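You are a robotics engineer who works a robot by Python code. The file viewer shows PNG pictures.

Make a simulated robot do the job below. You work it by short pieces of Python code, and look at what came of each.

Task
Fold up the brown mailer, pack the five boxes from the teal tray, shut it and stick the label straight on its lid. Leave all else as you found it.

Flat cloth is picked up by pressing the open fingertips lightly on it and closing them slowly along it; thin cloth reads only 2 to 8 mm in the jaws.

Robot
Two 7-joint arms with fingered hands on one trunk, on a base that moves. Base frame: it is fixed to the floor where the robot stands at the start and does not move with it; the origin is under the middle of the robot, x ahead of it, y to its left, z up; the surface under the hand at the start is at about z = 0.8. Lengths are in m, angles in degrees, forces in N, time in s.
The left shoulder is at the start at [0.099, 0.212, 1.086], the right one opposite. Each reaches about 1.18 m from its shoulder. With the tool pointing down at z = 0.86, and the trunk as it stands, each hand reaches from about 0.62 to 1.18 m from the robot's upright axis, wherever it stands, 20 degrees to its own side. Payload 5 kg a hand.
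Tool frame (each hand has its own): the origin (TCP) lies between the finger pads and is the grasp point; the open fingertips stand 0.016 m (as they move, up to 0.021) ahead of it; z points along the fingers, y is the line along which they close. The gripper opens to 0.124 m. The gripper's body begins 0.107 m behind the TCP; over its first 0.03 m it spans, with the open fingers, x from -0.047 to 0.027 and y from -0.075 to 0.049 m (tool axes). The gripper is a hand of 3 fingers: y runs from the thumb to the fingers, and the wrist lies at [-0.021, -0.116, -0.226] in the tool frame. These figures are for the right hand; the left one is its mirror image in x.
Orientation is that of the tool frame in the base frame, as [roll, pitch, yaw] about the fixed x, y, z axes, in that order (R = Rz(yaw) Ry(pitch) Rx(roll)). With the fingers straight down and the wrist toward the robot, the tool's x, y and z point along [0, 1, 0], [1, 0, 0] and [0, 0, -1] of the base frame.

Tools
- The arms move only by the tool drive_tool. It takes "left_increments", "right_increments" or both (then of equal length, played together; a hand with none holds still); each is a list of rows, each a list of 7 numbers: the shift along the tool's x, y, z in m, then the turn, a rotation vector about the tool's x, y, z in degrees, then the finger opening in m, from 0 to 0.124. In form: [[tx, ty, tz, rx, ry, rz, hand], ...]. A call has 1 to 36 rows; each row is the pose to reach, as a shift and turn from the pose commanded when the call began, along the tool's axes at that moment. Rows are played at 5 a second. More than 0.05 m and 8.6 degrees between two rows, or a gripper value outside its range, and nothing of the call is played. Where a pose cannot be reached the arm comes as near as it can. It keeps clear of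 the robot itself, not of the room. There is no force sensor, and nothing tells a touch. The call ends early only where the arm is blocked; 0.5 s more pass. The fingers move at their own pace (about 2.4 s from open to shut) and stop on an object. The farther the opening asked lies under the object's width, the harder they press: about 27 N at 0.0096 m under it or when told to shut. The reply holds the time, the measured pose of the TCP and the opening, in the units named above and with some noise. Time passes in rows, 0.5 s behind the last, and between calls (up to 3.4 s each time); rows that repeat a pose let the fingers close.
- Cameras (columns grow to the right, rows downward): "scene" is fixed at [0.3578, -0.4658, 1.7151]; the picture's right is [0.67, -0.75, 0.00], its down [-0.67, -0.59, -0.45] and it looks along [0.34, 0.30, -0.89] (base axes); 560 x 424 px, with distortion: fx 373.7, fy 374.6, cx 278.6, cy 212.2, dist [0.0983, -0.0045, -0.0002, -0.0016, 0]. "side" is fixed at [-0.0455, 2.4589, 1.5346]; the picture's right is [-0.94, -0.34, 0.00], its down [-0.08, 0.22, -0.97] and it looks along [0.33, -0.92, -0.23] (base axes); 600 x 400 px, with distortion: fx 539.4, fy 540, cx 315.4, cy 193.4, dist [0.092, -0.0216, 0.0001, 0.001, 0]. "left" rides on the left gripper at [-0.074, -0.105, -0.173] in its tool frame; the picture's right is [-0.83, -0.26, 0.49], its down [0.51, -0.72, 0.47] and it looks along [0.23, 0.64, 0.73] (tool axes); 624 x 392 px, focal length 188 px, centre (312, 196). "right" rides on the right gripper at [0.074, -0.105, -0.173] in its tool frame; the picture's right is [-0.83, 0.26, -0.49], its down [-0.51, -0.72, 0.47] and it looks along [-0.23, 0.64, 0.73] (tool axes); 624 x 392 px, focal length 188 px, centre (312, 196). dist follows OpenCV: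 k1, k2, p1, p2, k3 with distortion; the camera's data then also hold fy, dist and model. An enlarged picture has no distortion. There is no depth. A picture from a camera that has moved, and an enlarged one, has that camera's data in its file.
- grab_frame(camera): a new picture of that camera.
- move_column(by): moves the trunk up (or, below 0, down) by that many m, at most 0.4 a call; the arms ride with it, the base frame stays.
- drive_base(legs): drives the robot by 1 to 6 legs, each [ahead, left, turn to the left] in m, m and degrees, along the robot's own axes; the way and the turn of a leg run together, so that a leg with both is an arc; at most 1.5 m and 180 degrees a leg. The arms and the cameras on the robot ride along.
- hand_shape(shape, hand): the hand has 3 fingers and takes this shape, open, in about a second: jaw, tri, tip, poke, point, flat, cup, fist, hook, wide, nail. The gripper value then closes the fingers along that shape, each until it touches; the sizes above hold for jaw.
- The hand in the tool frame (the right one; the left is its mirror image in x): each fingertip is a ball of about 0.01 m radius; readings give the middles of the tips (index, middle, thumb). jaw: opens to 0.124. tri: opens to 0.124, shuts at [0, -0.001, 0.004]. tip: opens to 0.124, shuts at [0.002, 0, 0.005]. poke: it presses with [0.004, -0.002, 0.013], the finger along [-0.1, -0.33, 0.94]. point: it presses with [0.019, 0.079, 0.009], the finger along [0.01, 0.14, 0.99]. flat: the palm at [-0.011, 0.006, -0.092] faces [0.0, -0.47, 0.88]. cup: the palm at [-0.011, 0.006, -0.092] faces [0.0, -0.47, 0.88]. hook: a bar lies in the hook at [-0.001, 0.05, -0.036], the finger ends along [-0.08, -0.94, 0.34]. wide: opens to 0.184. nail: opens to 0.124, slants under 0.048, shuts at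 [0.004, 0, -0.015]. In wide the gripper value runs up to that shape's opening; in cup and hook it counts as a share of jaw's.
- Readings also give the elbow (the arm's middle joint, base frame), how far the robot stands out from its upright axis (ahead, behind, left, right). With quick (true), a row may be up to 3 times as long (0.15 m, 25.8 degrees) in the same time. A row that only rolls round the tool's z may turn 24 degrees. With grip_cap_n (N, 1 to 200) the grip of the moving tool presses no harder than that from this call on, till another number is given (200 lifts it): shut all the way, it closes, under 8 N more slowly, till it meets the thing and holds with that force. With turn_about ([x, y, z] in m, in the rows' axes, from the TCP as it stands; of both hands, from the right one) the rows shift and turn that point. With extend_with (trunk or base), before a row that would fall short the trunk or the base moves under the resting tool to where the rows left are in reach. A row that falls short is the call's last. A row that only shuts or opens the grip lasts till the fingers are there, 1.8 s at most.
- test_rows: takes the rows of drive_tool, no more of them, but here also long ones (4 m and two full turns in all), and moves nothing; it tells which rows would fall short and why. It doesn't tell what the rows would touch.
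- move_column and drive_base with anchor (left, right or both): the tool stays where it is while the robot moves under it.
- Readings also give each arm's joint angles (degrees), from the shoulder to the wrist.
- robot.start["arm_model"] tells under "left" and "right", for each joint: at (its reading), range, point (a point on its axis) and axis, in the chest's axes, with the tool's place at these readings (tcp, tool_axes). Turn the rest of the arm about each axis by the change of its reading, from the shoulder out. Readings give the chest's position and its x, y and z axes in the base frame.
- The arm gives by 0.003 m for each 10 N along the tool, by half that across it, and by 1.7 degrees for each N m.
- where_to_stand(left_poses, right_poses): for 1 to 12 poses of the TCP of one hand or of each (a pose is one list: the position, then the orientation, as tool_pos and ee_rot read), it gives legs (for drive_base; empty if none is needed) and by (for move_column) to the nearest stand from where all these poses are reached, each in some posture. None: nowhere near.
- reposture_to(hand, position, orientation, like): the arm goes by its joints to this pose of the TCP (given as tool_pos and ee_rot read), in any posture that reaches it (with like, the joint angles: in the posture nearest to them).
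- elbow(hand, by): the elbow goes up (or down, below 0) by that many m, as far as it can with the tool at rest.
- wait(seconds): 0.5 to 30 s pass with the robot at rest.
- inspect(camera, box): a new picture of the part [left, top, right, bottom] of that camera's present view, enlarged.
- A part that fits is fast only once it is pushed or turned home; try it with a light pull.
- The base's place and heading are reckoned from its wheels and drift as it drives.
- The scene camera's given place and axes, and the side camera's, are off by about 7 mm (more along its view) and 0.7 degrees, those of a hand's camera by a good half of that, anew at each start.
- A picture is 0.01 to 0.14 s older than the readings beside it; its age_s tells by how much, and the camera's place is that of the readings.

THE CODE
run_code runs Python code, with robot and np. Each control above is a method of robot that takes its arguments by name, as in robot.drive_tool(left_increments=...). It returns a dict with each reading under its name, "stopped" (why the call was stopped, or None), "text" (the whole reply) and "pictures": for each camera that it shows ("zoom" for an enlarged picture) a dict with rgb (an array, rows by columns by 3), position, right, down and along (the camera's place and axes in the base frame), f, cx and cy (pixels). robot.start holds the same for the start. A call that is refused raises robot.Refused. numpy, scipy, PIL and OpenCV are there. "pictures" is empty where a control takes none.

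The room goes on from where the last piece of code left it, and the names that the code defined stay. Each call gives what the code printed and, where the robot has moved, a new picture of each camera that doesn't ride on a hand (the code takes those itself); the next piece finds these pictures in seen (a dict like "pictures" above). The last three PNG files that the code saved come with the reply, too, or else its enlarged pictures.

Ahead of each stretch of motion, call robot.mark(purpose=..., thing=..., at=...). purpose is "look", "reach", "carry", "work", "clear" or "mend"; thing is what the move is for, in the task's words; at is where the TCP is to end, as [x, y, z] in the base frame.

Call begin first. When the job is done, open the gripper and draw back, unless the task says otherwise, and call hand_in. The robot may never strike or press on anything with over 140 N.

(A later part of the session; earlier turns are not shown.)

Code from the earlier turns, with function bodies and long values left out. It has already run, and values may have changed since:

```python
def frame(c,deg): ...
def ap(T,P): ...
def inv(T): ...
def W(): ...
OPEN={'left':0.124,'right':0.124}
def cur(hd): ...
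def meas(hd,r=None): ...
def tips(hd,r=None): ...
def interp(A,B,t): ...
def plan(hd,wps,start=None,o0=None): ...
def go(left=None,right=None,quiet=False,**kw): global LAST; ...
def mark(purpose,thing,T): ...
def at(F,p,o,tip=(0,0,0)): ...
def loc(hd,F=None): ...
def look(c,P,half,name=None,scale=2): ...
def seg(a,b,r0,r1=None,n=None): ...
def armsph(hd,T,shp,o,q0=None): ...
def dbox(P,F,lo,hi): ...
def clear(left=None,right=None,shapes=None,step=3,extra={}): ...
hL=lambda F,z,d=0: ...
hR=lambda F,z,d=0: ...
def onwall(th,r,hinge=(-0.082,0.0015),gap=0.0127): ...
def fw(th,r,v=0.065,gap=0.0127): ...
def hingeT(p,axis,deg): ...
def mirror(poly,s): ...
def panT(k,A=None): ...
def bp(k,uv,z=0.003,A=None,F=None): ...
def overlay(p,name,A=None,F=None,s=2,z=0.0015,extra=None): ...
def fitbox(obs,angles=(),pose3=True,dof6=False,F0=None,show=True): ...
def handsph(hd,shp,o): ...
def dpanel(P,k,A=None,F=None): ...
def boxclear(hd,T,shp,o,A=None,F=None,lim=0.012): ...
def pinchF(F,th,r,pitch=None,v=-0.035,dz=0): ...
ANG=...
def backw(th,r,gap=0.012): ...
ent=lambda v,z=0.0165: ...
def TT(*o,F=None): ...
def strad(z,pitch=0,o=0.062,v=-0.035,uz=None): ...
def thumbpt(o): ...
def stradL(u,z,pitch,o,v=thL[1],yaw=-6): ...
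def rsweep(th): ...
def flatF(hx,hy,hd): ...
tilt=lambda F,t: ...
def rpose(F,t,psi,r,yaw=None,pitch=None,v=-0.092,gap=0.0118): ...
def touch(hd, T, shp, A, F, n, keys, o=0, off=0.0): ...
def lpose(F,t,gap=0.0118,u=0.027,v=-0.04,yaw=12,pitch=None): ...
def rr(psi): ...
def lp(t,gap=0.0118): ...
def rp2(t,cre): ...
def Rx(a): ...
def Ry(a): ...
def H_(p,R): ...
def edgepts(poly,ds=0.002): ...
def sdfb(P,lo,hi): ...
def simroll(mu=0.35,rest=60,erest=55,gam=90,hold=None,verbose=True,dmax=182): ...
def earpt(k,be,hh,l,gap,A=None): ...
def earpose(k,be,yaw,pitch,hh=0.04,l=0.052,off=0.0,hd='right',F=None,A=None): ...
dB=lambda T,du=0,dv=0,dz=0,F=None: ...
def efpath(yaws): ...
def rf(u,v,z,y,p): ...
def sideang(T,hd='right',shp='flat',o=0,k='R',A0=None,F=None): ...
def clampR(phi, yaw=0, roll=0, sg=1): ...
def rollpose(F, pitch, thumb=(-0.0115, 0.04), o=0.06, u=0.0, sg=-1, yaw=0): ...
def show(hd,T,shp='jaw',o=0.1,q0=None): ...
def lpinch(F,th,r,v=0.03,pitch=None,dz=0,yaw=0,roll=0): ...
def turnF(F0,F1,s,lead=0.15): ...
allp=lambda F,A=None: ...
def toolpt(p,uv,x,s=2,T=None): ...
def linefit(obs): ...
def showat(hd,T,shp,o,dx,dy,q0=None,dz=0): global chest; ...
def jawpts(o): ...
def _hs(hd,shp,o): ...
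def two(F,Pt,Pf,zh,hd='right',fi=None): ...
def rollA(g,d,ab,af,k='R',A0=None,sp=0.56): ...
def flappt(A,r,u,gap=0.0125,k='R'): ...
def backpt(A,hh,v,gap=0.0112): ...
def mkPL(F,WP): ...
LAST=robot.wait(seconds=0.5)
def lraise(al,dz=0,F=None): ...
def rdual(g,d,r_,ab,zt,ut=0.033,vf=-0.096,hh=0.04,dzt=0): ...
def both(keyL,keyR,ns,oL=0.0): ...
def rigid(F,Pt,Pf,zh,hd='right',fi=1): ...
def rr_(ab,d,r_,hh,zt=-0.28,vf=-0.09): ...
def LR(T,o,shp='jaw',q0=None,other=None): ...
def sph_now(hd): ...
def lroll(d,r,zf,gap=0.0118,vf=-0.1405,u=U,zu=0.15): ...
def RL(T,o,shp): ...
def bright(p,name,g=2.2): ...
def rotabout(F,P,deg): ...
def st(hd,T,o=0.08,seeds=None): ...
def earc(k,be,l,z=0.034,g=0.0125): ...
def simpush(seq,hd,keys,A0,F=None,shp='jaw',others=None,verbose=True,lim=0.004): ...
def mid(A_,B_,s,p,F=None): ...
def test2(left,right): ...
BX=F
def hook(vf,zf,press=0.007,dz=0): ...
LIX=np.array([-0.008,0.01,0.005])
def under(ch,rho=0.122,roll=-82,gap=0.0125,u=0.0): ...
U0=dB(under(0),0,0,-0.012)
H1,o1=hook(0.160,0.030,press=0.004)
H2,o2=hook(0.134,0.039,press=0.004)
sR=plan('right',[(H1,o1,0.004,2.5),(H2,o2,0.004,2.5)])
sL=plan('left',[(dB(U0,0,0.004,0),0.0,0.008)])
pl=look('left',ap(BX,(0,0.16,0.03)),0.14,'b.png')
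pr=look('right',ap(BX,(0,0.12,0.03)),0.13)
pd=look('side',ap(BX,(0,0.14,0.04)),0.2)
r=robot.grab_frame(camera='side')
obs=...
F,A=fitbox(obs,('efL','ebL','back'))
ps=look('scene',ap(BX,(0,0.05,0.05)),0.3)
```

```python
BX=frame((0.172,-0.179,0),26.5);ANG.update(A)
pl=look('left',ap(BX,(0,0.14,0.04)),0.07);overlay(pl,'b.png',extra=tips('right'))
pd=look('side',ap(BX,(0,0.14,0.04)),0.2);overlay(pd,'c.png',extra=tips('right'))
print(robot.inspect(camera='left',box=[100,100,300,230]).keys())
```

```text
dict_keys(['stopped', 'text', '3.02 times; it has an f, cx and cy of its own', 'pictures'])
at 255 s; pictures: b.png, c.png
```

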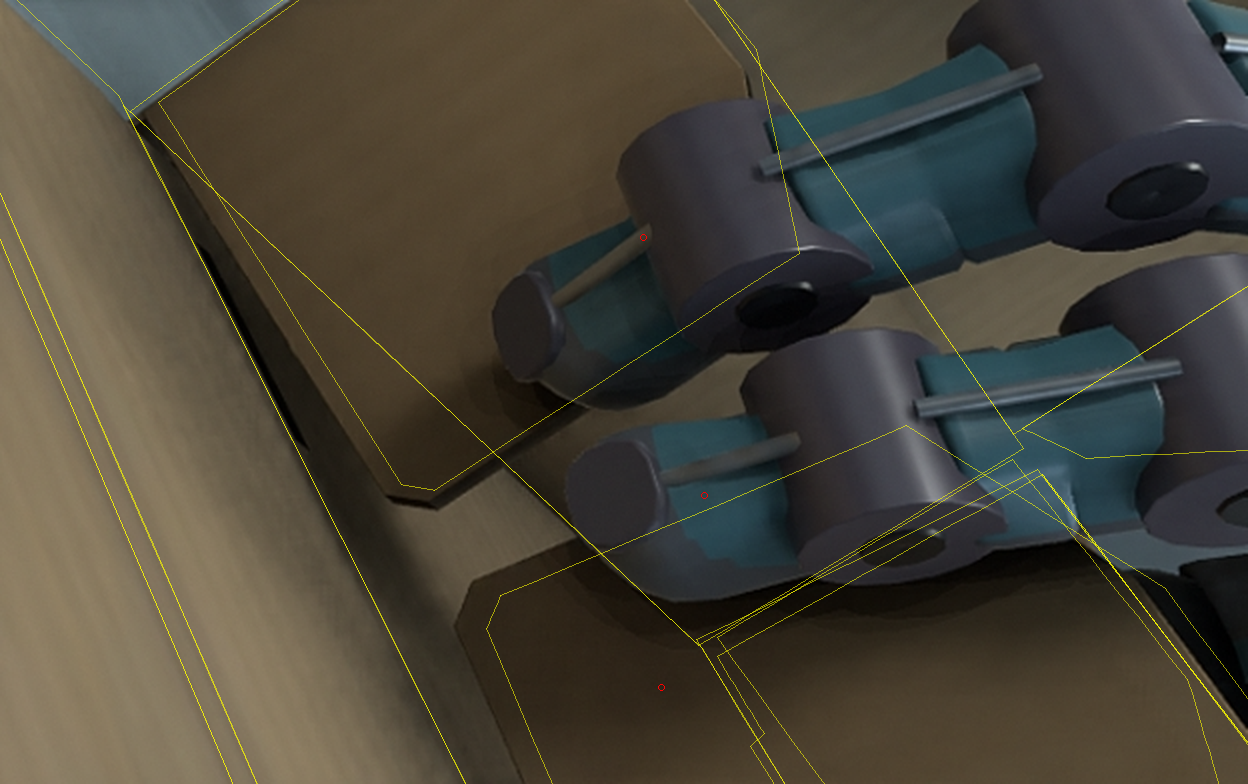

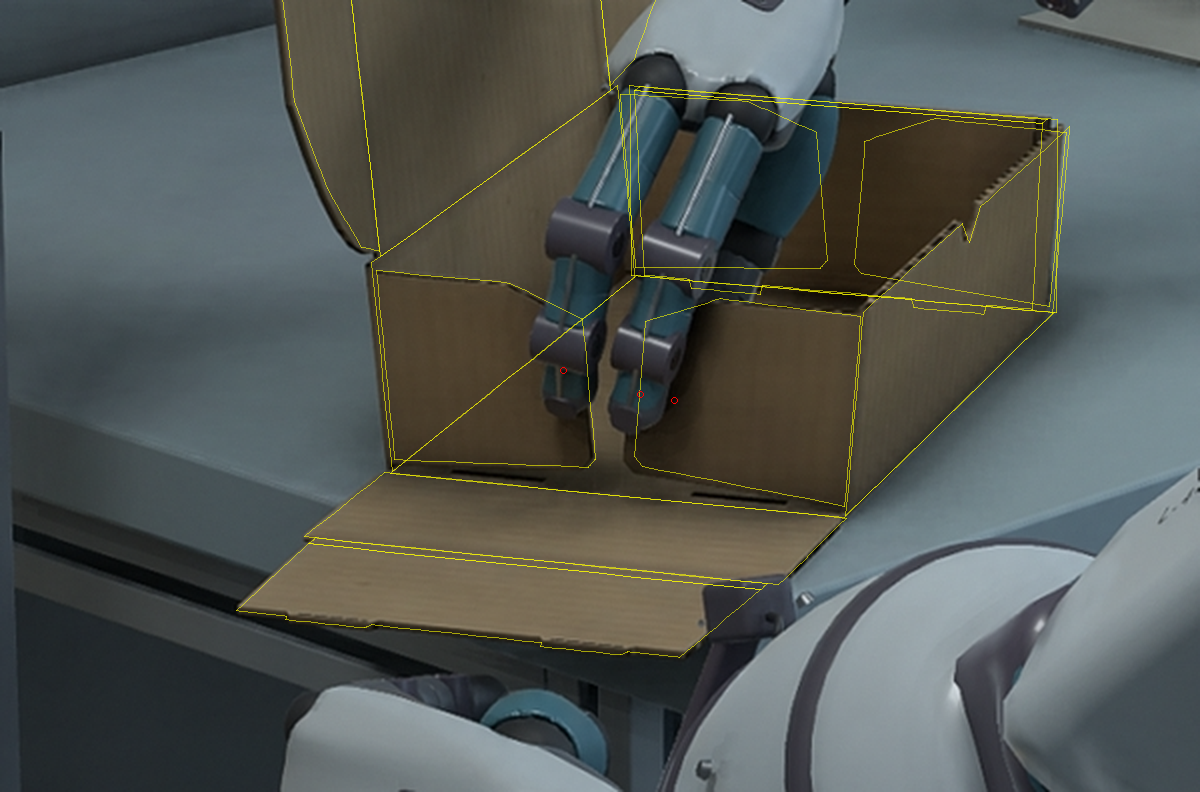

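```python
VT=0.067
def flapA(g,d=None):
    if d is None:
        el=min(g,25+0.25*(g-25))+5;d=max(0,2*(el*0.42-5))
    A=dict(ANG);A.update({'sideL':g,'spineL':d*0.55,'innerL':d*0.45,'efL':90,'ebL':90});return A
for vf,zf in((0.134,0.039),(0.124,0.040),(0.118,0.039),(0.114,0.037)):
    T,o=hook(vf,zf,press=0.004);T=dB(T,0,0,0.006);P,R=handsph('right','jaw',o);Pw=ap(T,P)
    g=30
    while g<95 and min((dpanel(Pw,k,flapA(g))-R).min() for k in('sideL','spineL','innerL'))>0: g+=1
    print(vf,zf,round(o,3),g,boxclear('right',T,'jaw',o,flapA(g),lim=0.02))
def lflap(g,r=0.045,d=None,o=(8,0,-82)):
    return at(BX,flappt(flapA(g,d),r,0.0,gap=0.0122,k='L'),o,LIX)
for g in(0,20,45,60,75): print(g,(inv(BX)@lflap(g))[:3,3],boxclear('left',lflap(g),'jaw',0,flapA(g),lim=0.003))
```

```text
0.134 0.039 0.052 66 {'base': (2, (0, -37, 3)), 'efL': (-2, (9, 36, 5)), 'ebL': (-3, (-16, 36, 5)), 'sideL': (0, (9, 36, 5)), 'spineL': (8, (9, 49, -14)), 'innerL': (9, (9, 51, -21))}
0.124 0.04 0.044 79 {'base': (2, (0, -32, 3)), 'efL': (-11, (9, 36, -1)), 'ebL': (-11, (-16, 36, -1)), 'sideL': (0, (9, 32, 5)), 'spineL': (3, (9, 48, -20)), 'innerL': (-1, (-17, 56, -41))}
0.118 0.039 0.038 83 {'base': (2, (0, -30, 3)), 'efL': (-9, (9, 43, -13)), 'ebL': (-6, (-16, 38, -7)), 'sideL': (2, (9, 43, -13)), 'spineL': (4, (9, 49, -27)), 'innerL': (-2, (-17, 55, -40))}
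0.114 0.037 0.033 84 {'base': (2, (0, -27, 3)), 'front': (19, (74, -112, -182)), 'efL': (-5, (9, 41, -13)), 'ebL': (-3, (-16, 36, -7)), 'sideL': (5, (9, 41, -13)), 'spineL': (6, (9, 47, -27)), 'innerL': (0, (-17, 54, -40))}
0 [-0.0107  0.2576 -0.0179] {'innerL': (-4, (-9, 35, -22))}
20 [-0.0107  0.2524  0.035 ] {'innerL': (0, (-9, 10, 5))}
45 [-0.0107  0.2187  0.0869] {'innerL': (0, (-9, 10, 5))}
60 [-0.0107  0.1893  0.1072] {'innerL': (0, (0, -11, 4))}
75 [-0.0107  0.1554  0.1183] {'innerL': (-3, (0, -11, 4))}
at 255 s; pictures: none, as the robot has not moved
```

```python
H3,o3=hook(0.121,0.040,press=0.004)
sR=plan('right',[(H3,o3,0.002,1.5)])
def lf(g):
    T=lflap(g);A=flapA(g);n=BX[:3,:3]@np.array([0,-np.sin(np.radians(g)),np.cos(np.radians(g))])
    return touch('left',T,'jaw',A,BX,n,['innerL'],o=0)
sL=plan('left',[(lf(0),0.0,0.005)]+[(lf(g),0.0,0.011) for g in(8,20,32,44,56,66,76)])
print(len(sL),len(sR));clear(left=sL,right=sR)
if test2(sL,sR):
    mark('work','left side wall of the mailer',sL[-1][0])
    go(left=sL,right=sR)
    print(loc('left'),loc('right'),LAST['right_fingertips'],o3)
    pl=look('left',ap(BX,(0,0.14,0.06)),0.2);overlay(pl,'b.png',flapA(76));pr=look('right',ap(BX,(0,0.12,0.03)),0.15,'c.png');ps=look('scene',ap(BX,(0,0.08,0.05)),0.25);overlay(ps,'a.png',flapA(76))
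```

```text
21 7
clear: {('left', 'table(hand)'): (0.026, 3), ('right', 'table(hand)'): (-0.001, 3), 'LR': (0.014, 20)} ik err 0.0 {'left': [2, 39, 5, 118, 60, -11, 63], 'right': [82, 13, -81, 70, -50, 53, 85]}
every row is in reach
["left joints allow a turn about the tool's z of: [360.0, -140.0]", "right joints allow a turn about the tool's z of: [220.0, -250.0]"]
left pos [ 0.0913 -0.0437  0.1191] err mm [-1.4  0.3  1.2] rot err [-0.1  0.1  0.2] w 0.0001 jaw q [1, 41, 3, 118, 52, -9, 73] elb [-0.56  0.18  0.14]
   tips [[0.1007, -0.0431, 0.1221], [0.0939, -0.0431, 0.1044], [0.0877, -0.0488, 0.1168]]
right pos [ 0.128  -0.0996  0.032 ] err mm [ 1.2 -1.2  3.6] rot err [-0.  -0.  -0.1] w 0.038 jaw q [94, 13, -101, 71, -25, 46, 73] elb [-0.02 -0.64  0.33]
   tips [[0.1098, -0.0827, 0.0393], [0.1284, -0.0697, 0.0452], [0.1394, -0.1181, 0.0171]]
t 260.1 stopped None
[[-0.0032  0.1534  0.1221]
 [-0.0092  0.1565  0.1044]
 [-0.0173  0.1542  0.1168]] [[-0.0126  0.114   0.0393]
 [ 0.0098  0.1172  0.0452]
 [-0.002   0.069   0.0171]] [[0.008, 0.0243, 0.0039], [-0.015, 0.0287, 0.0043], [0.0, -0.0263, 0.0023]] 0.040883281084590405
at 260 s; pictures: scene, side, b.png, c.png, a.png
```

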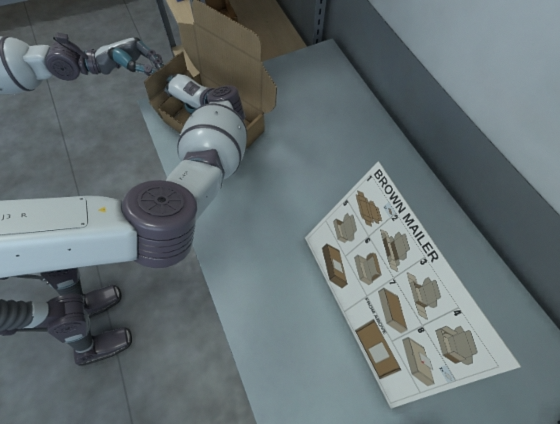

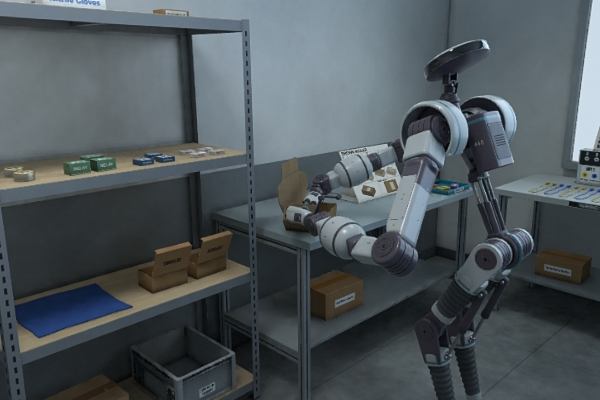

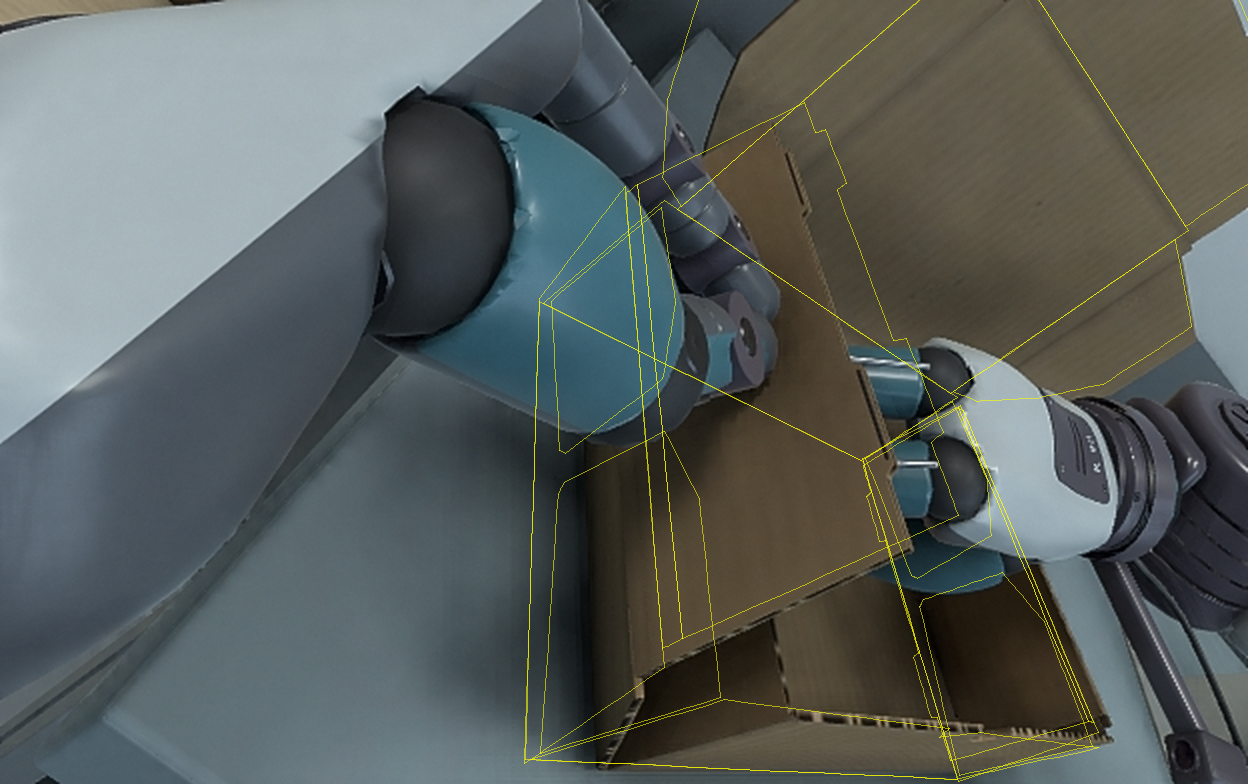

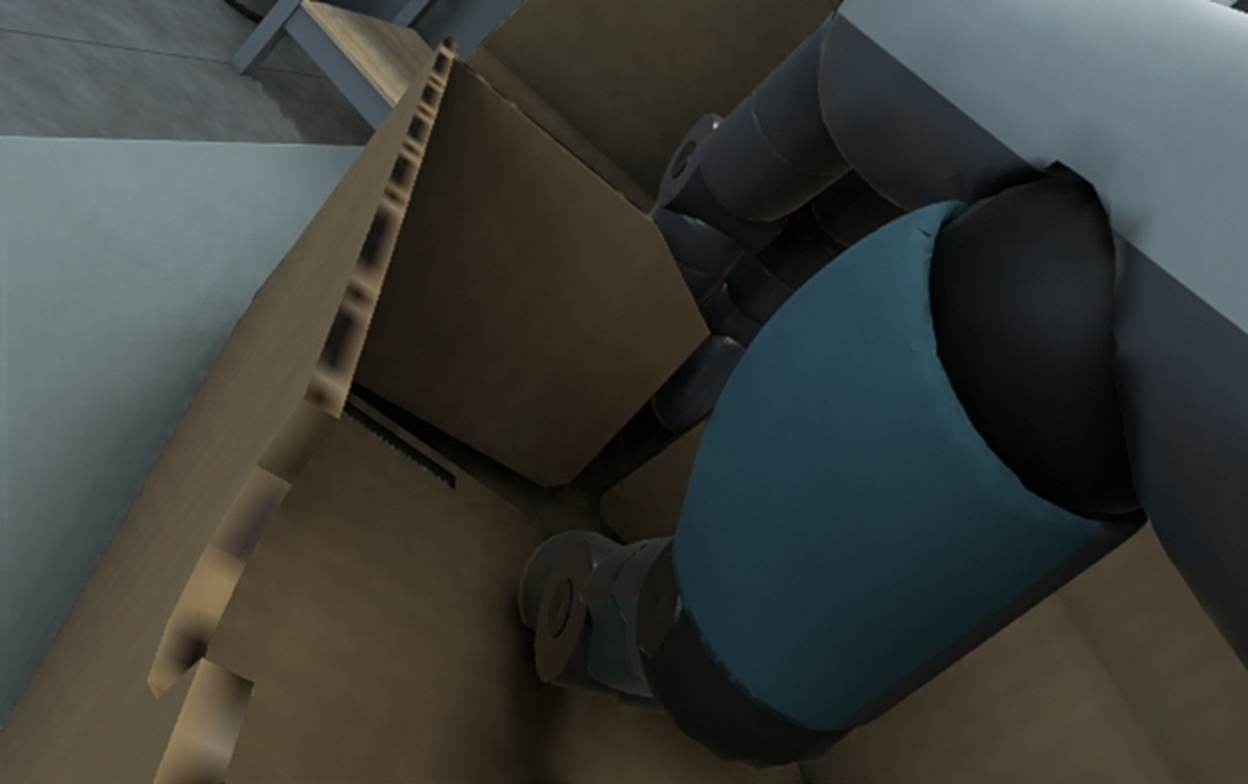

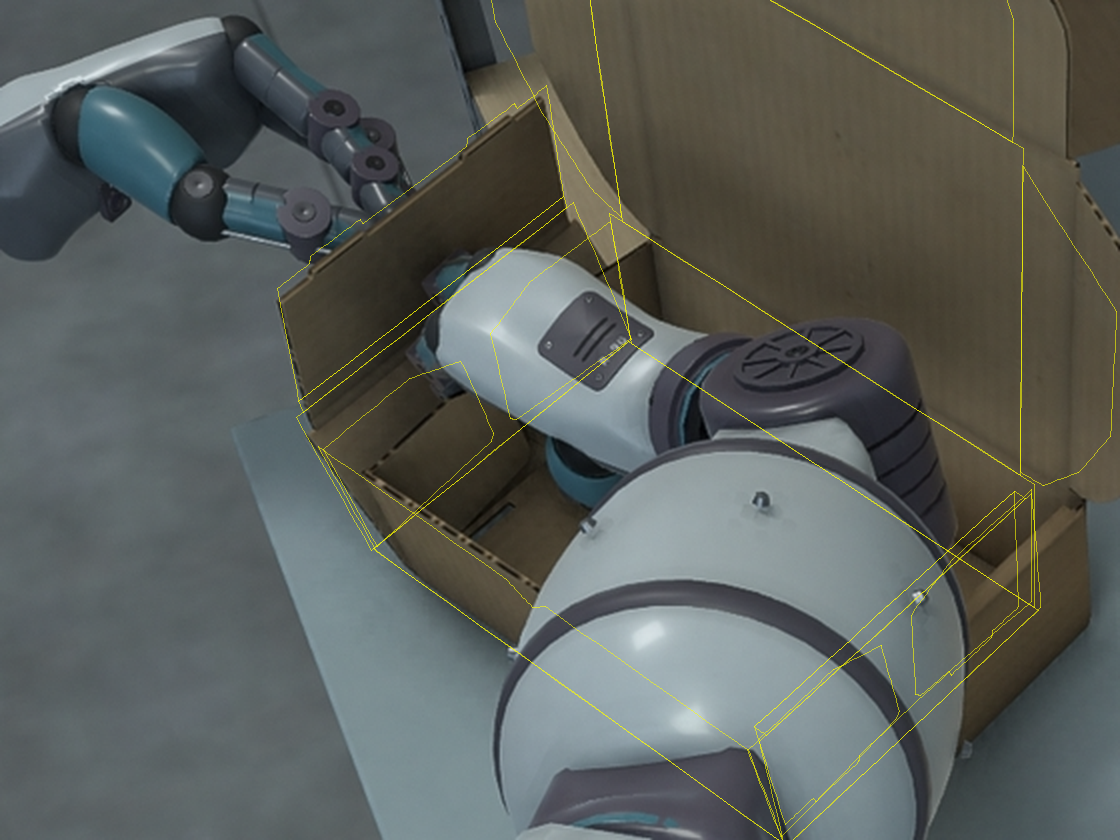

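```python
ANG.update({'sideL':66,'spineL':11,'innerL':9,'efL':90,'ebL':90})
obs=[('innerL',(-0.0755,0.279,0.0015),ps,(280,301),2),('innerL',(0.0755,0.279,0.0015),ps,(541,96),2),('sideL',(-0.083,0.2015,0.0015),ps,(310,434),2),('front',(-0.154,0.126,0.0015),ps,(366,474),2),('back',(0.155,0.126,0.0015),ps,(652,236),2),
('base',(0.083,-0.1295,0.0),ps,(1089,625),2),('base',(-0.027,0.1218),ps,(513,506),2),('tuck',(0.315,-0.113,0.0015),ps,(1070,160),2),
('innerL',(-0.0755,0.279,0.0015),pl,(911,551),2),('sideL',(-0.083,0.2015,0.0015),pl,(638,683),2),('base',(-0.083,0.128,0.0015),pl,(600,768),2),('front',(-0.154,0.126,0.0015),pl,(790,714),2),('front',(-0.154,-0.126,0.0015),pl,(1110,740),2),
('base',(-0.027,0.1218),pr,(455,482),2),('efL',(-0.136,0.202,0.003),pr,(710,333),2),('ebL',(0.088,0.202,0.003),pr,(601,497),2)]
F,A=fitbox(obs,('sideL','innerL','efL','ebL','front','back'));print(loc('right',F),loc('left',F))
overlay(ps,'a.png',A,F);overlay(pl,'b.png',A,F)
```

```text
pose [ 0.1866 -0.2    -0.    ] [-0.  -0.  27.7] {'sideL': np.float64(55.3), 'innerL': np.float64(32.3), 'efL': np.float64(92.9), 'ebL': np.float64(88.6), 'front': np.float64(84.3), 'back': np.float64(85.2)} res mm [1.1 1.2 2.2 2.1 1.4 2.5 0.6 0.6 4.1 0.6 1.5 1.3 2.3 4.  0.4 0.4]
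[[-0.0134  0.1396  0.0393]
 [ 0.0091  0.1424  0.0452]
 [-0.0037  0.0944  0.0171]] [[-0.0031  0.1788  0.1221]
 [-0.0091  0.182   0.1044]
 [-0.0173  0.1799  0.1168]]
at 260 s; pictures: a.png, b.png
```

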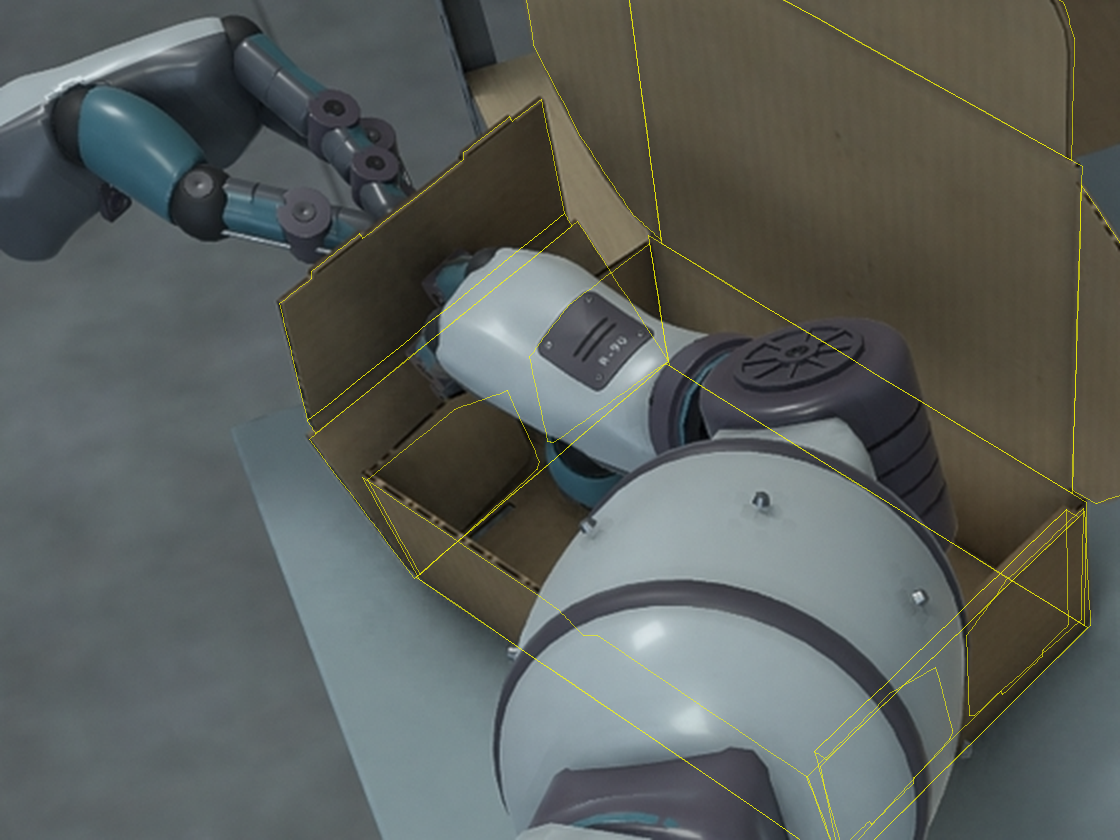

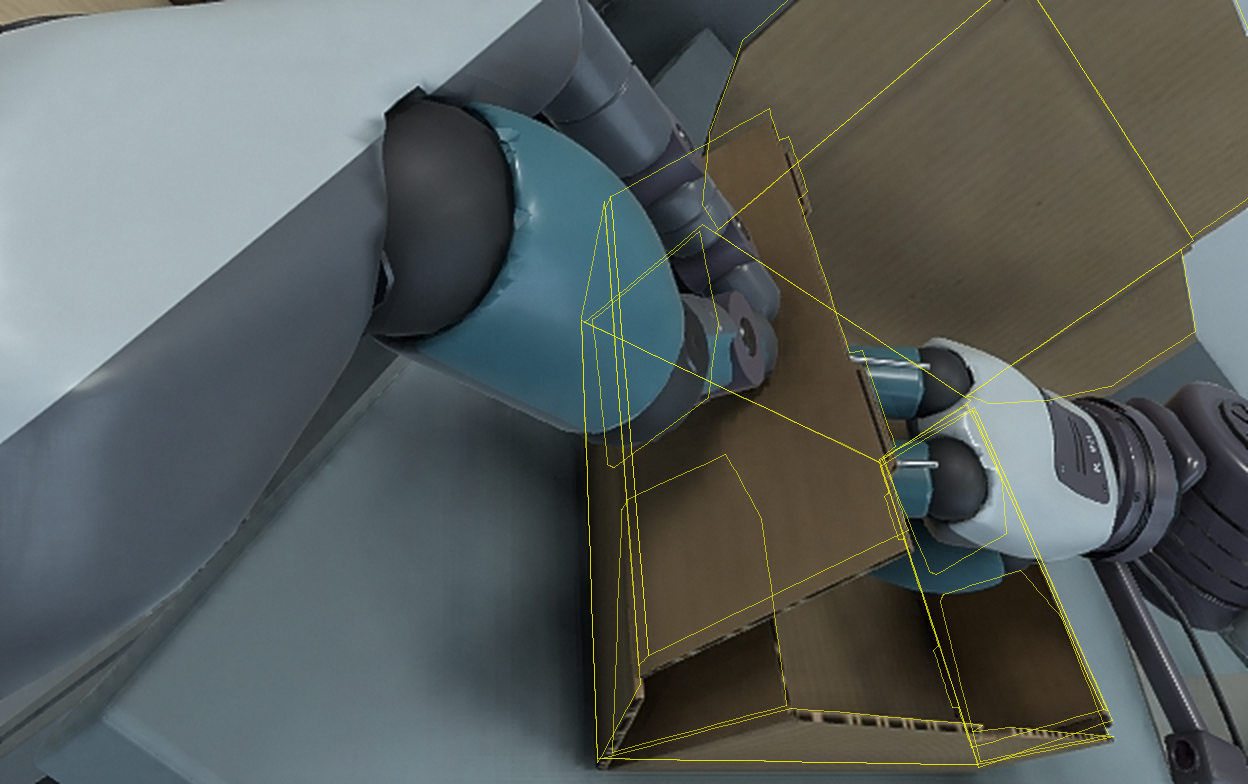

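```python
BX=F;ANG.update(A)
Rp=dB(cur('right'),0,0,-0.007);Rs=dB(Rp,0.002,-0.022,0)
sR=plan('right',[(Rp,None,0.003),(Rs,None,0.003)])
L0=cur('left');Lt=dB(L0,0,-0.032,0.003)
sL=[(L0,0.0)]*3+plan('left',[(Lt,0.0,0.0042)])
print(len(sL),len(sR));clear(left=sL,right=sR)
mark('work','left side wall of the mailer',Lt)
go(left=sL,right=sR)
print(loc('left'),loc('right'),LAST['right_fingertips'])
pl=look('left',ap(BX,(0,0.14,0.06)),0.2);overlay(pl,'b.png',flapA(76));pr=look('right',ap(BX,(0,0.12,0.03)),0.15,'c.png');ps=look('scene',ap(BX,(0,0.08,0.05)),0.27);overlay(ps,'a.png',flapA(76))
```

```text
12 11
clear: {('right', 'table(hand)'): (-0.008, 3), 'LR': (0.009, 11)} ik err 0.0 {'left': [5, 35, 3, 119, 51, -14, 69], 'right': [84, 14, -84, 68, -45, 54, 81]}
["left joints allow a turn about the tool's z of: [360.0, -140.0]", "right joints allow a turn about the tool's z of: [220.0, -250.0]"]
left pos [ 0.1071 -0.0698  0.121 ] err mm [-0.5  2.5  0.1] rot err [0.2 0.1 0.4] w 0.0001 jaw q [5, 36, 2, 119, 48, -14, 72] elb [-0.55  0.14  0.11]
   tips [[0.1165, -0.0692, 0.124], [0.1097, -0.0691, 0.1063], [0.1035, -0.0748, 0.1187]]
right pos [ 0.1389 -0.1163  0.0269] err mm [0.1 0.7 5.5] rot err [ 0.3 -0.2 -0.1] w 0.0346 jaw q [94, 14, -100, 69, -25, 48, 71] elb [-0.02 -0.64  0.33]
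   tips [[0.1209, -0.098, 0.0346], [0.14, -0.0875, 0.0385], [0.1476, -0.1303, 0.0166]]
t 263.1 stopped None
[[-0.0013  0.1484  0.124 ]
 [-0.0072  0.1517  0.1063]
 [-0.0154  0.1494  0.1187]] [[-0.0108  0.1208  0.0346]
 [ 0.011   0.1213  0.0385]
 [-0.0021  0.0799  0.0166]] [[0.0073, 0.0254, 0.0043], [-0.0148, 0.0268, 0.0052], [-0.0002, -0.0194, 0.0008]]
at 263 s; pictures: scene, side, b.png, c.png, a.png
```

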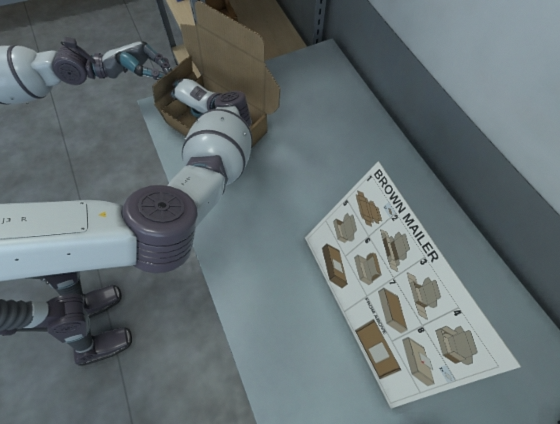

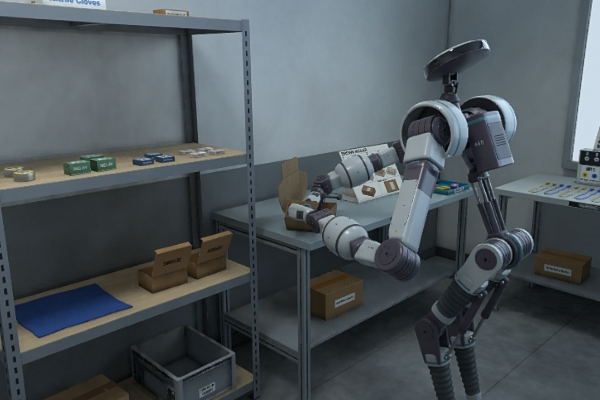

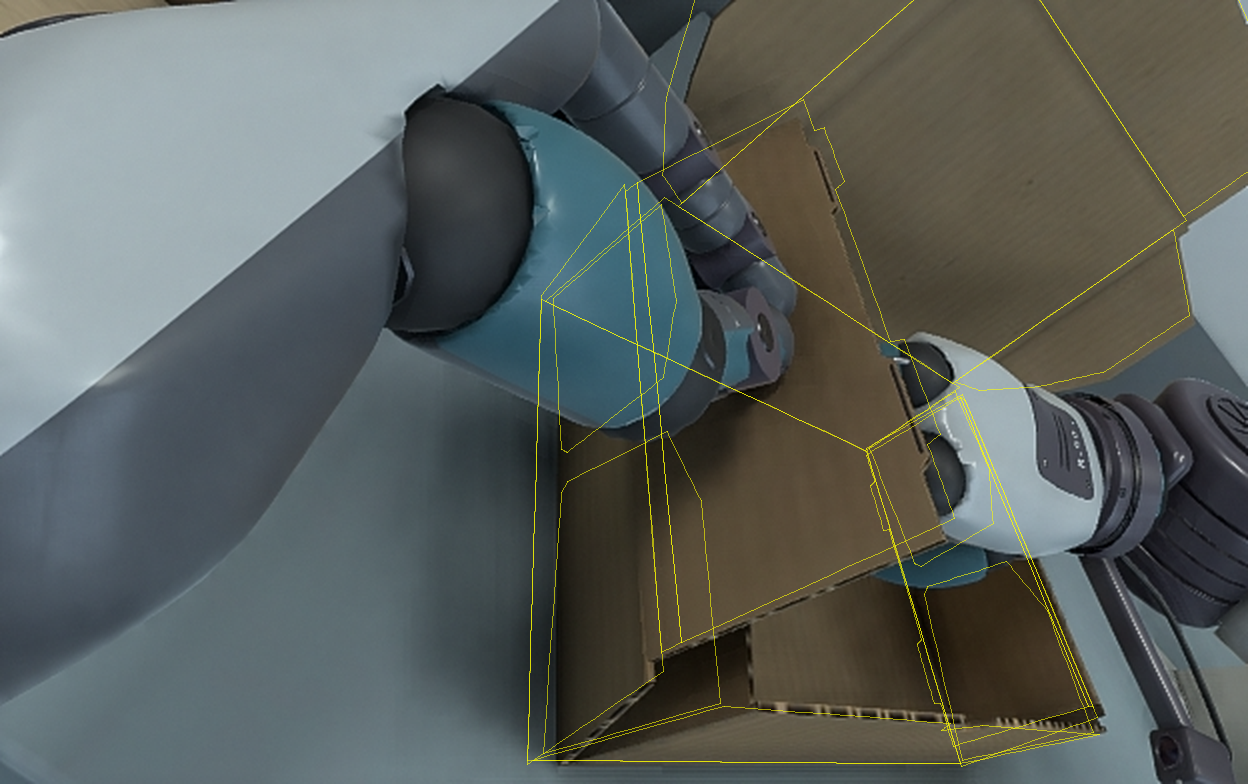

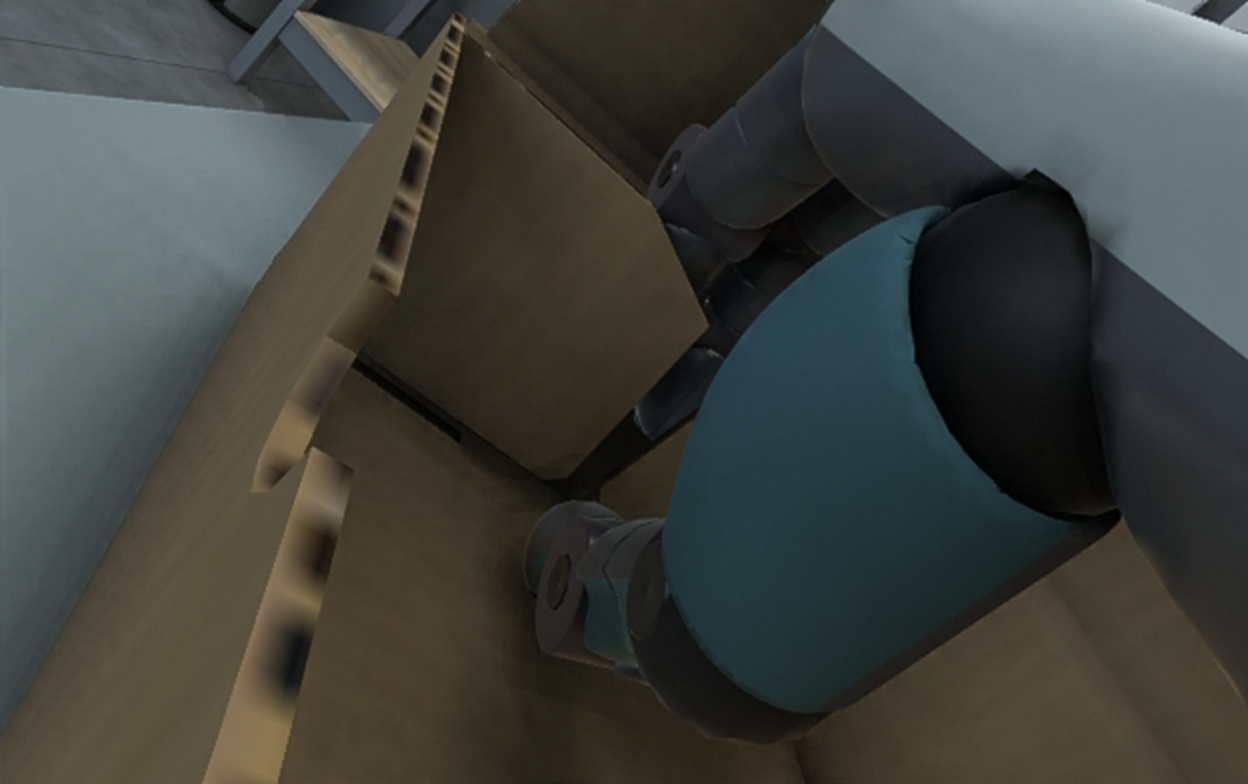

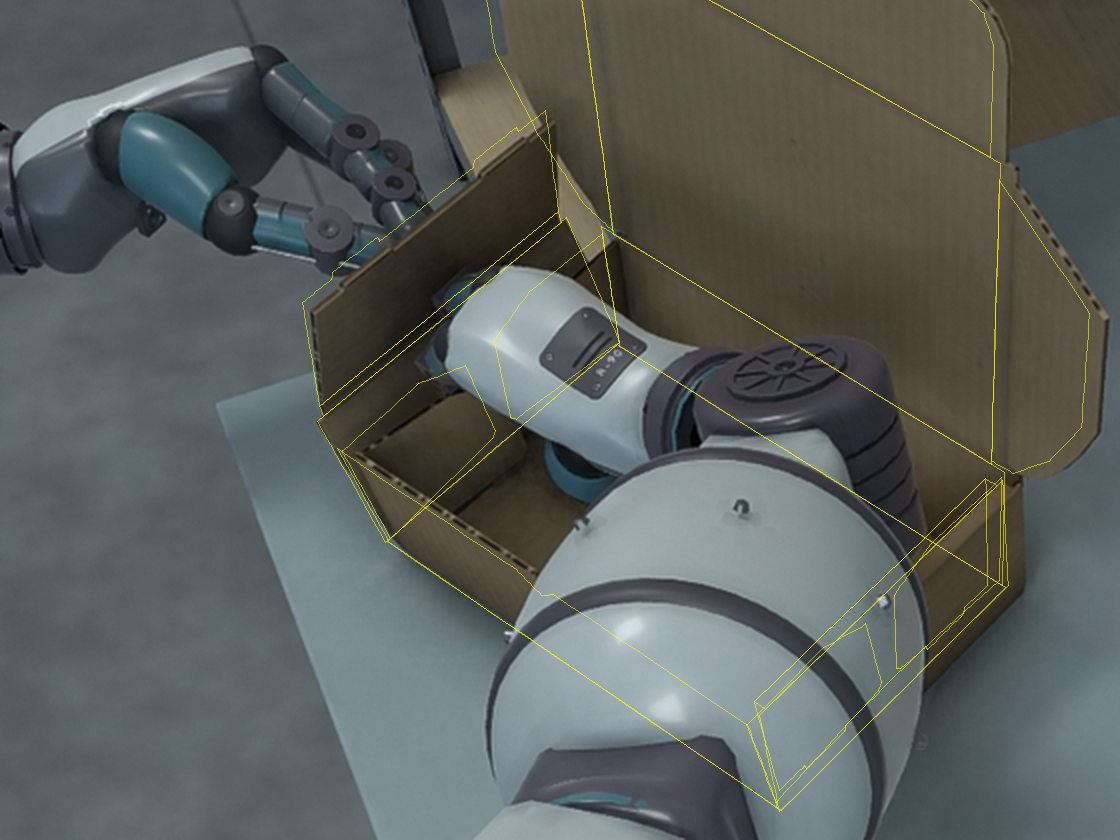

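```python
ANG.update({'sideL':68,'spineL':24,'innerL':20})
obs=[('innerL',(-0.0755,0.279,0.0015),ps,(313,314),2),('innerL',(0.0755,0.279,0.0015),ps,(553,122),2),('sideL',(-0.083,0.2015,0.0015),ps,(325,425),2),('front',(-0.154,0.126,0.0015),ps,(358,461),2),('back',(0.155,0.126,0.0015),ps,(620,240),2),
('base',(0.083,-0.1295,0.0),ps,(1026,592),2),('tuck',(0.315,-0.113,0.0015),ps,(1010,165),2),
('innerL',(-0.0755,0.279,0.0015),pl,(945,540),2),('sideL',(-0.083,0.2015,0.0015),pl,(653,672),2),('base',(-0.083,0.128,0.0015),pl,(561,763),2),('front',(-0.154,0.126,0.0015),pl,(752,706),2),('front',(-0.154,-0.126,0.0015),pl,(1103,730),2),
('base',(-0.027,0.1218),pr,(461,438),2),('efL',(-0.136,0.202,0.003),pr,(708,325),2)]
F,A=fitbox(obs,('sideL','innerL','efL','front','back'));print(loc('right',F),loc('left',F))
```

```text
pose [ 0.1933 -0.2089 -0.    ] [-0.  -0.  28.2] {'sideL': np.float64(66.7), 'innerL': np.float64(14.5), 'efL': np.float64(103.8), 'front': np.float64(84.2), 'back': np.float64(85.7)} res mm [0.5 0.5 2.  0.8 2.2 3.  1.1 2.4 0.6 0.3 0.7 1.4 3.  0. ]
[[-0.0115  0.132   0.0346]
 [ 0.0103  0.1322  0.0385]
 [-0.0031  0.0909  0.0166]] [[-0.0017  0.1594  0.124 ]
 [-0.0076  0.1627  0.1063]
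 [-0.0158  0.1606  0.1187]]
at 263 s; pictures: none, as the robot has not moved
```

```python
BX=F;ANG.update(A)
def rollL(g,d,r,Pt,u=-0.004,zu=0.12,gap=0.0115,sp=0.55):
    A=flapA(g,d);A['spineL']=d*sp;A['innerL']=d*(1-sp)
    Pf=flappt(A,r,u,gap=gap,k='L')
    if np.isscalar(Pt[0]) and Pt[0]>1 or Pt[0]<-1:   # (pitch, distance)
        a=np.radians(Pt[0]);Pt=Pf+Pt[1]*np.array([0,np.cos(a),-np.sin(a)])
    else: Pt=np.array([u,Pt[0],Pt[1]])
    y=(Pf-Pt)/np.linalg.norm(Pf-Pt);z=np.cross([1,0,0],y);z[0]+=zu
    T,o=two(BX,Pt,Pf,z,'left');return T,o,A
Ta,oa,Aa=rollL(42,10,0.048,(58,0.05))
Ta=touch('left',Ta,'jaw',Aa,BX,BX[:3,:3]@[0,-0.79,0.62],['innerL'],o=oa)
print((inv(BX)@Ta).round(3),oa,boxclear('left',Ta,'jaw',oa,Aa))
L0=cur('left')
def tp_mid(s,g,d,o):
    T=interp(L0,Ta,s);A=flapA(g,d);th,fs=jawpts(o);tip=(fs[0][3]+fs[1][3])/2*[-1,1,1]
    T[:3,3]=ap(BX,flappt(A,0.047,-0.004,gap=0.02,k='L'))-T[:3,:3]@tip;a=np.radians(g+d)
    return touch('left',T,'jaw',A,BX,BX[:3,:3]@[0,-np.sin(a),np.cos(a)],['innerL'],o=o)
sL=plan('left',[(tp_mid(0.08,60,22,0.0),0.0,0.009),(tp_mid(0.2,48,13,0.003),0.003,0.009),(tp_mid(0.45,42,10,0.012),0.012,0.009,7),(tp_mid(0.72,42,10,0.02),0.02,0.009,7),(Ta,oa,0.009,7)])
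VT=0.088
Hx,ox=hook(0.153,0.046,press=0.004)
ST,oST=two(BX,(0,-0.078,0.0135),(0,-0.010,0.0135),(0.12,0,-1),'right');ST=touch('right',ST,'jaw',ANG,BX,(0,0,-1),['base'],o=oST)
r1=dB(Hx,0,0.004,0.03);r2=mid(Hx,ST,0.25,(-0.003,0.115,0.098));r3=mid(Hx,ST,0.6,(-0.003,0.04,0.10));r4=mid(Hx,ST,0.95,(-0.003,-0.035,0.06))
sR=[(cur('right'),OPEN['right'])]*2+plan('right',[(Hx,ox,0.003,2),(r1,ox,0.012),(r2,ox,0.016),(r3,oST,0.022),(r4,oST,0.022),(dB(ST,0,0,0.005),oST,0.014),(dB(ST,0,0,-0.008),oST,0.005)])
print(len(sL),len(sR));clear(left=sL,right=sR,step=2);test2(sL,sR)
Ab={**flapA(42,10),'efL':80,'ebL':80}
print([(i,{k:v[0] for k,v in boxclear('right',T,'jaw',o,Ab,lim=0.01).items()}) for i,(T,o) in enumerate(sR) if boxclear('right',T,'jaw',o,Ab,lim=0.01)])
```

```text
[[ 0.99  -0.075  0.119 -0.006]
 [ 0.064 -0.513 -0.856  0.249]
 [ 0.125  0.855 -0.503  0.062]
 [ 0.     0.     0.     1.   ]] 0.029086420397569143 {'innerL': (0, (16, 39, -13))}
21 26
clear: {('left', 'table(hand)'): (0.031, 18), ('right', 'table(hand)'): (-0.008, 0), 'LR': (0.013, 0)} ik err 0.0 {'left': [22, 67, -28, 92, 3, 54, 45], 'right': [91, 18, -85, 68, -71, 65, 97]}
every row is in reach
[(0, {'base': -11, 'efL': -11, 'ebL': -10, 'sideL': 5}), (1, {'base': -11, 'efL': -11, 'ebL': -10, 'sideL': 5}), (2, {'base': -10, 'efL': -11, 'ebL': -11, 'sideL': 5}), (3, {'base': -9, 'efL': -8, 'ebL': -10, 'sideL': 4}), (4, {'base': -8, 'efL': -5, 'ebL': -6, 'sideL': 4}), (5, {'base': -6, 'efL': -2, 'ebL': -3, 'sideL': 4}), (6, {'base': -5, 'efL': 2, 'ebL': 0, 'sideL': 3}), (7, {'base': -1, 'efL': 4, 'ebL': 3, 'sideL': 5}), (8, {'efL': 6, 'ebL': 5}), (9, {'efL': 8, 'ebL': 9}), (22, {'base': 4}), (23, {'base': -1}), (24, {'base': -6}), (25, {'base': -8})]
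at 263 s; pictures: scene, side
```

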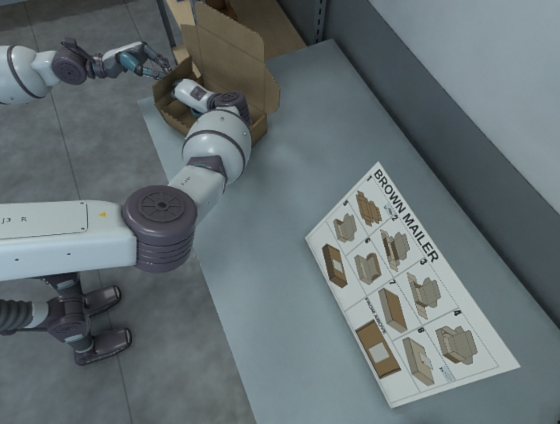

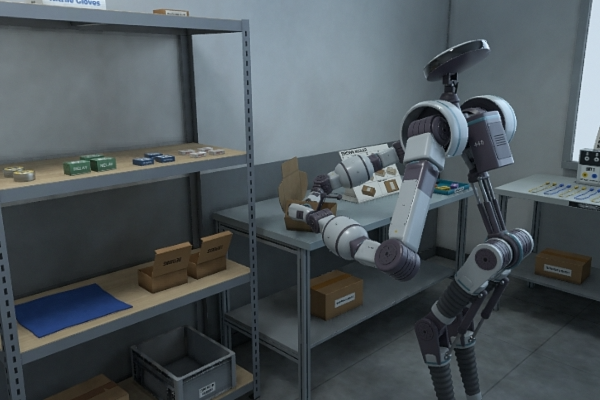

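```python
sR=[(cur('right'),OPEN['right'])]*2+plan('right',[(Hx,ox,0.002,1.5)])
sR+=plan('right',[(r1,ox,0.012),(r2,ox,0.016),(r3,oST,0.022),(r4,oST,0.022),(dB(ST,0,0,0.005),oST,0.014),(dB(ST,0,0,-0.008),oST,0.005)],start=Hx,o0=ox)
print(len(sR))
mark('reach','base and left wall of the mailer',Ta)
go(left=sL,right=sR)
print(loc('left'),loc('right'))
pl=look('left',ap(BX,(0,0.14,0.06)),0.2);overlay(pl,'b.png',Ab);pr=look('right',ap(BX,(0,0.12,0.03)),0.15);overlay(pr,'c.png',Ab);ps=look('scene',ap(BX,(0,0.08,0.05)),0.27);overlay(ps,'a.png',Ab)
```

```text
30
["left joints allow a turn about the tool's z of: [230.0, -230.0]", "right joints allow a turn about the tool's z of: [60.0, -330.0]"]
left pos [0.0702 0.0082 0.0632] err mm [-0.1  1.   1. ] rot err [-0.3 -0.1 -0. ] w 0.0286 jaw q [21, 66, -25, 92, 1, 54, 47] elb [-0.44  0.29  0.27]
   tips [[0.0706, -0.0116, 0.0803], [0.09, 0.0012, 0.0848], [0.068, 0.0176, 0.039]]
right pos [ 0.2103 -0.2485  0.0207] err mm [-1.8  0.2 10.4] rot err [-0.1 -0.3  0.1] w 0.0484 jaw q [110, 14, -117, 69, -38, 50, 85] elb [ 0.01 -0.65  0.45]
   tips [[0.1871, -0.2243, 0.0149], [0.2074, -0.2117, 0.0183], [0.2286, -0.278, 0.0177]]
t 269.4 stopped None
[[-0.015   0.2319  0.0803]
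 [ 0.0083  0.234   0.0848]
 [-0.0035  0.2588  0.039 ]] [[-0.0127 -0.0106  0.0149]
 [ 0.0111 -0.0091  0.0183]
 [-0.0015 -0.0776  0.0177]]
at 269 s; pictures: scene, side, b.png, c.png, a.png
```

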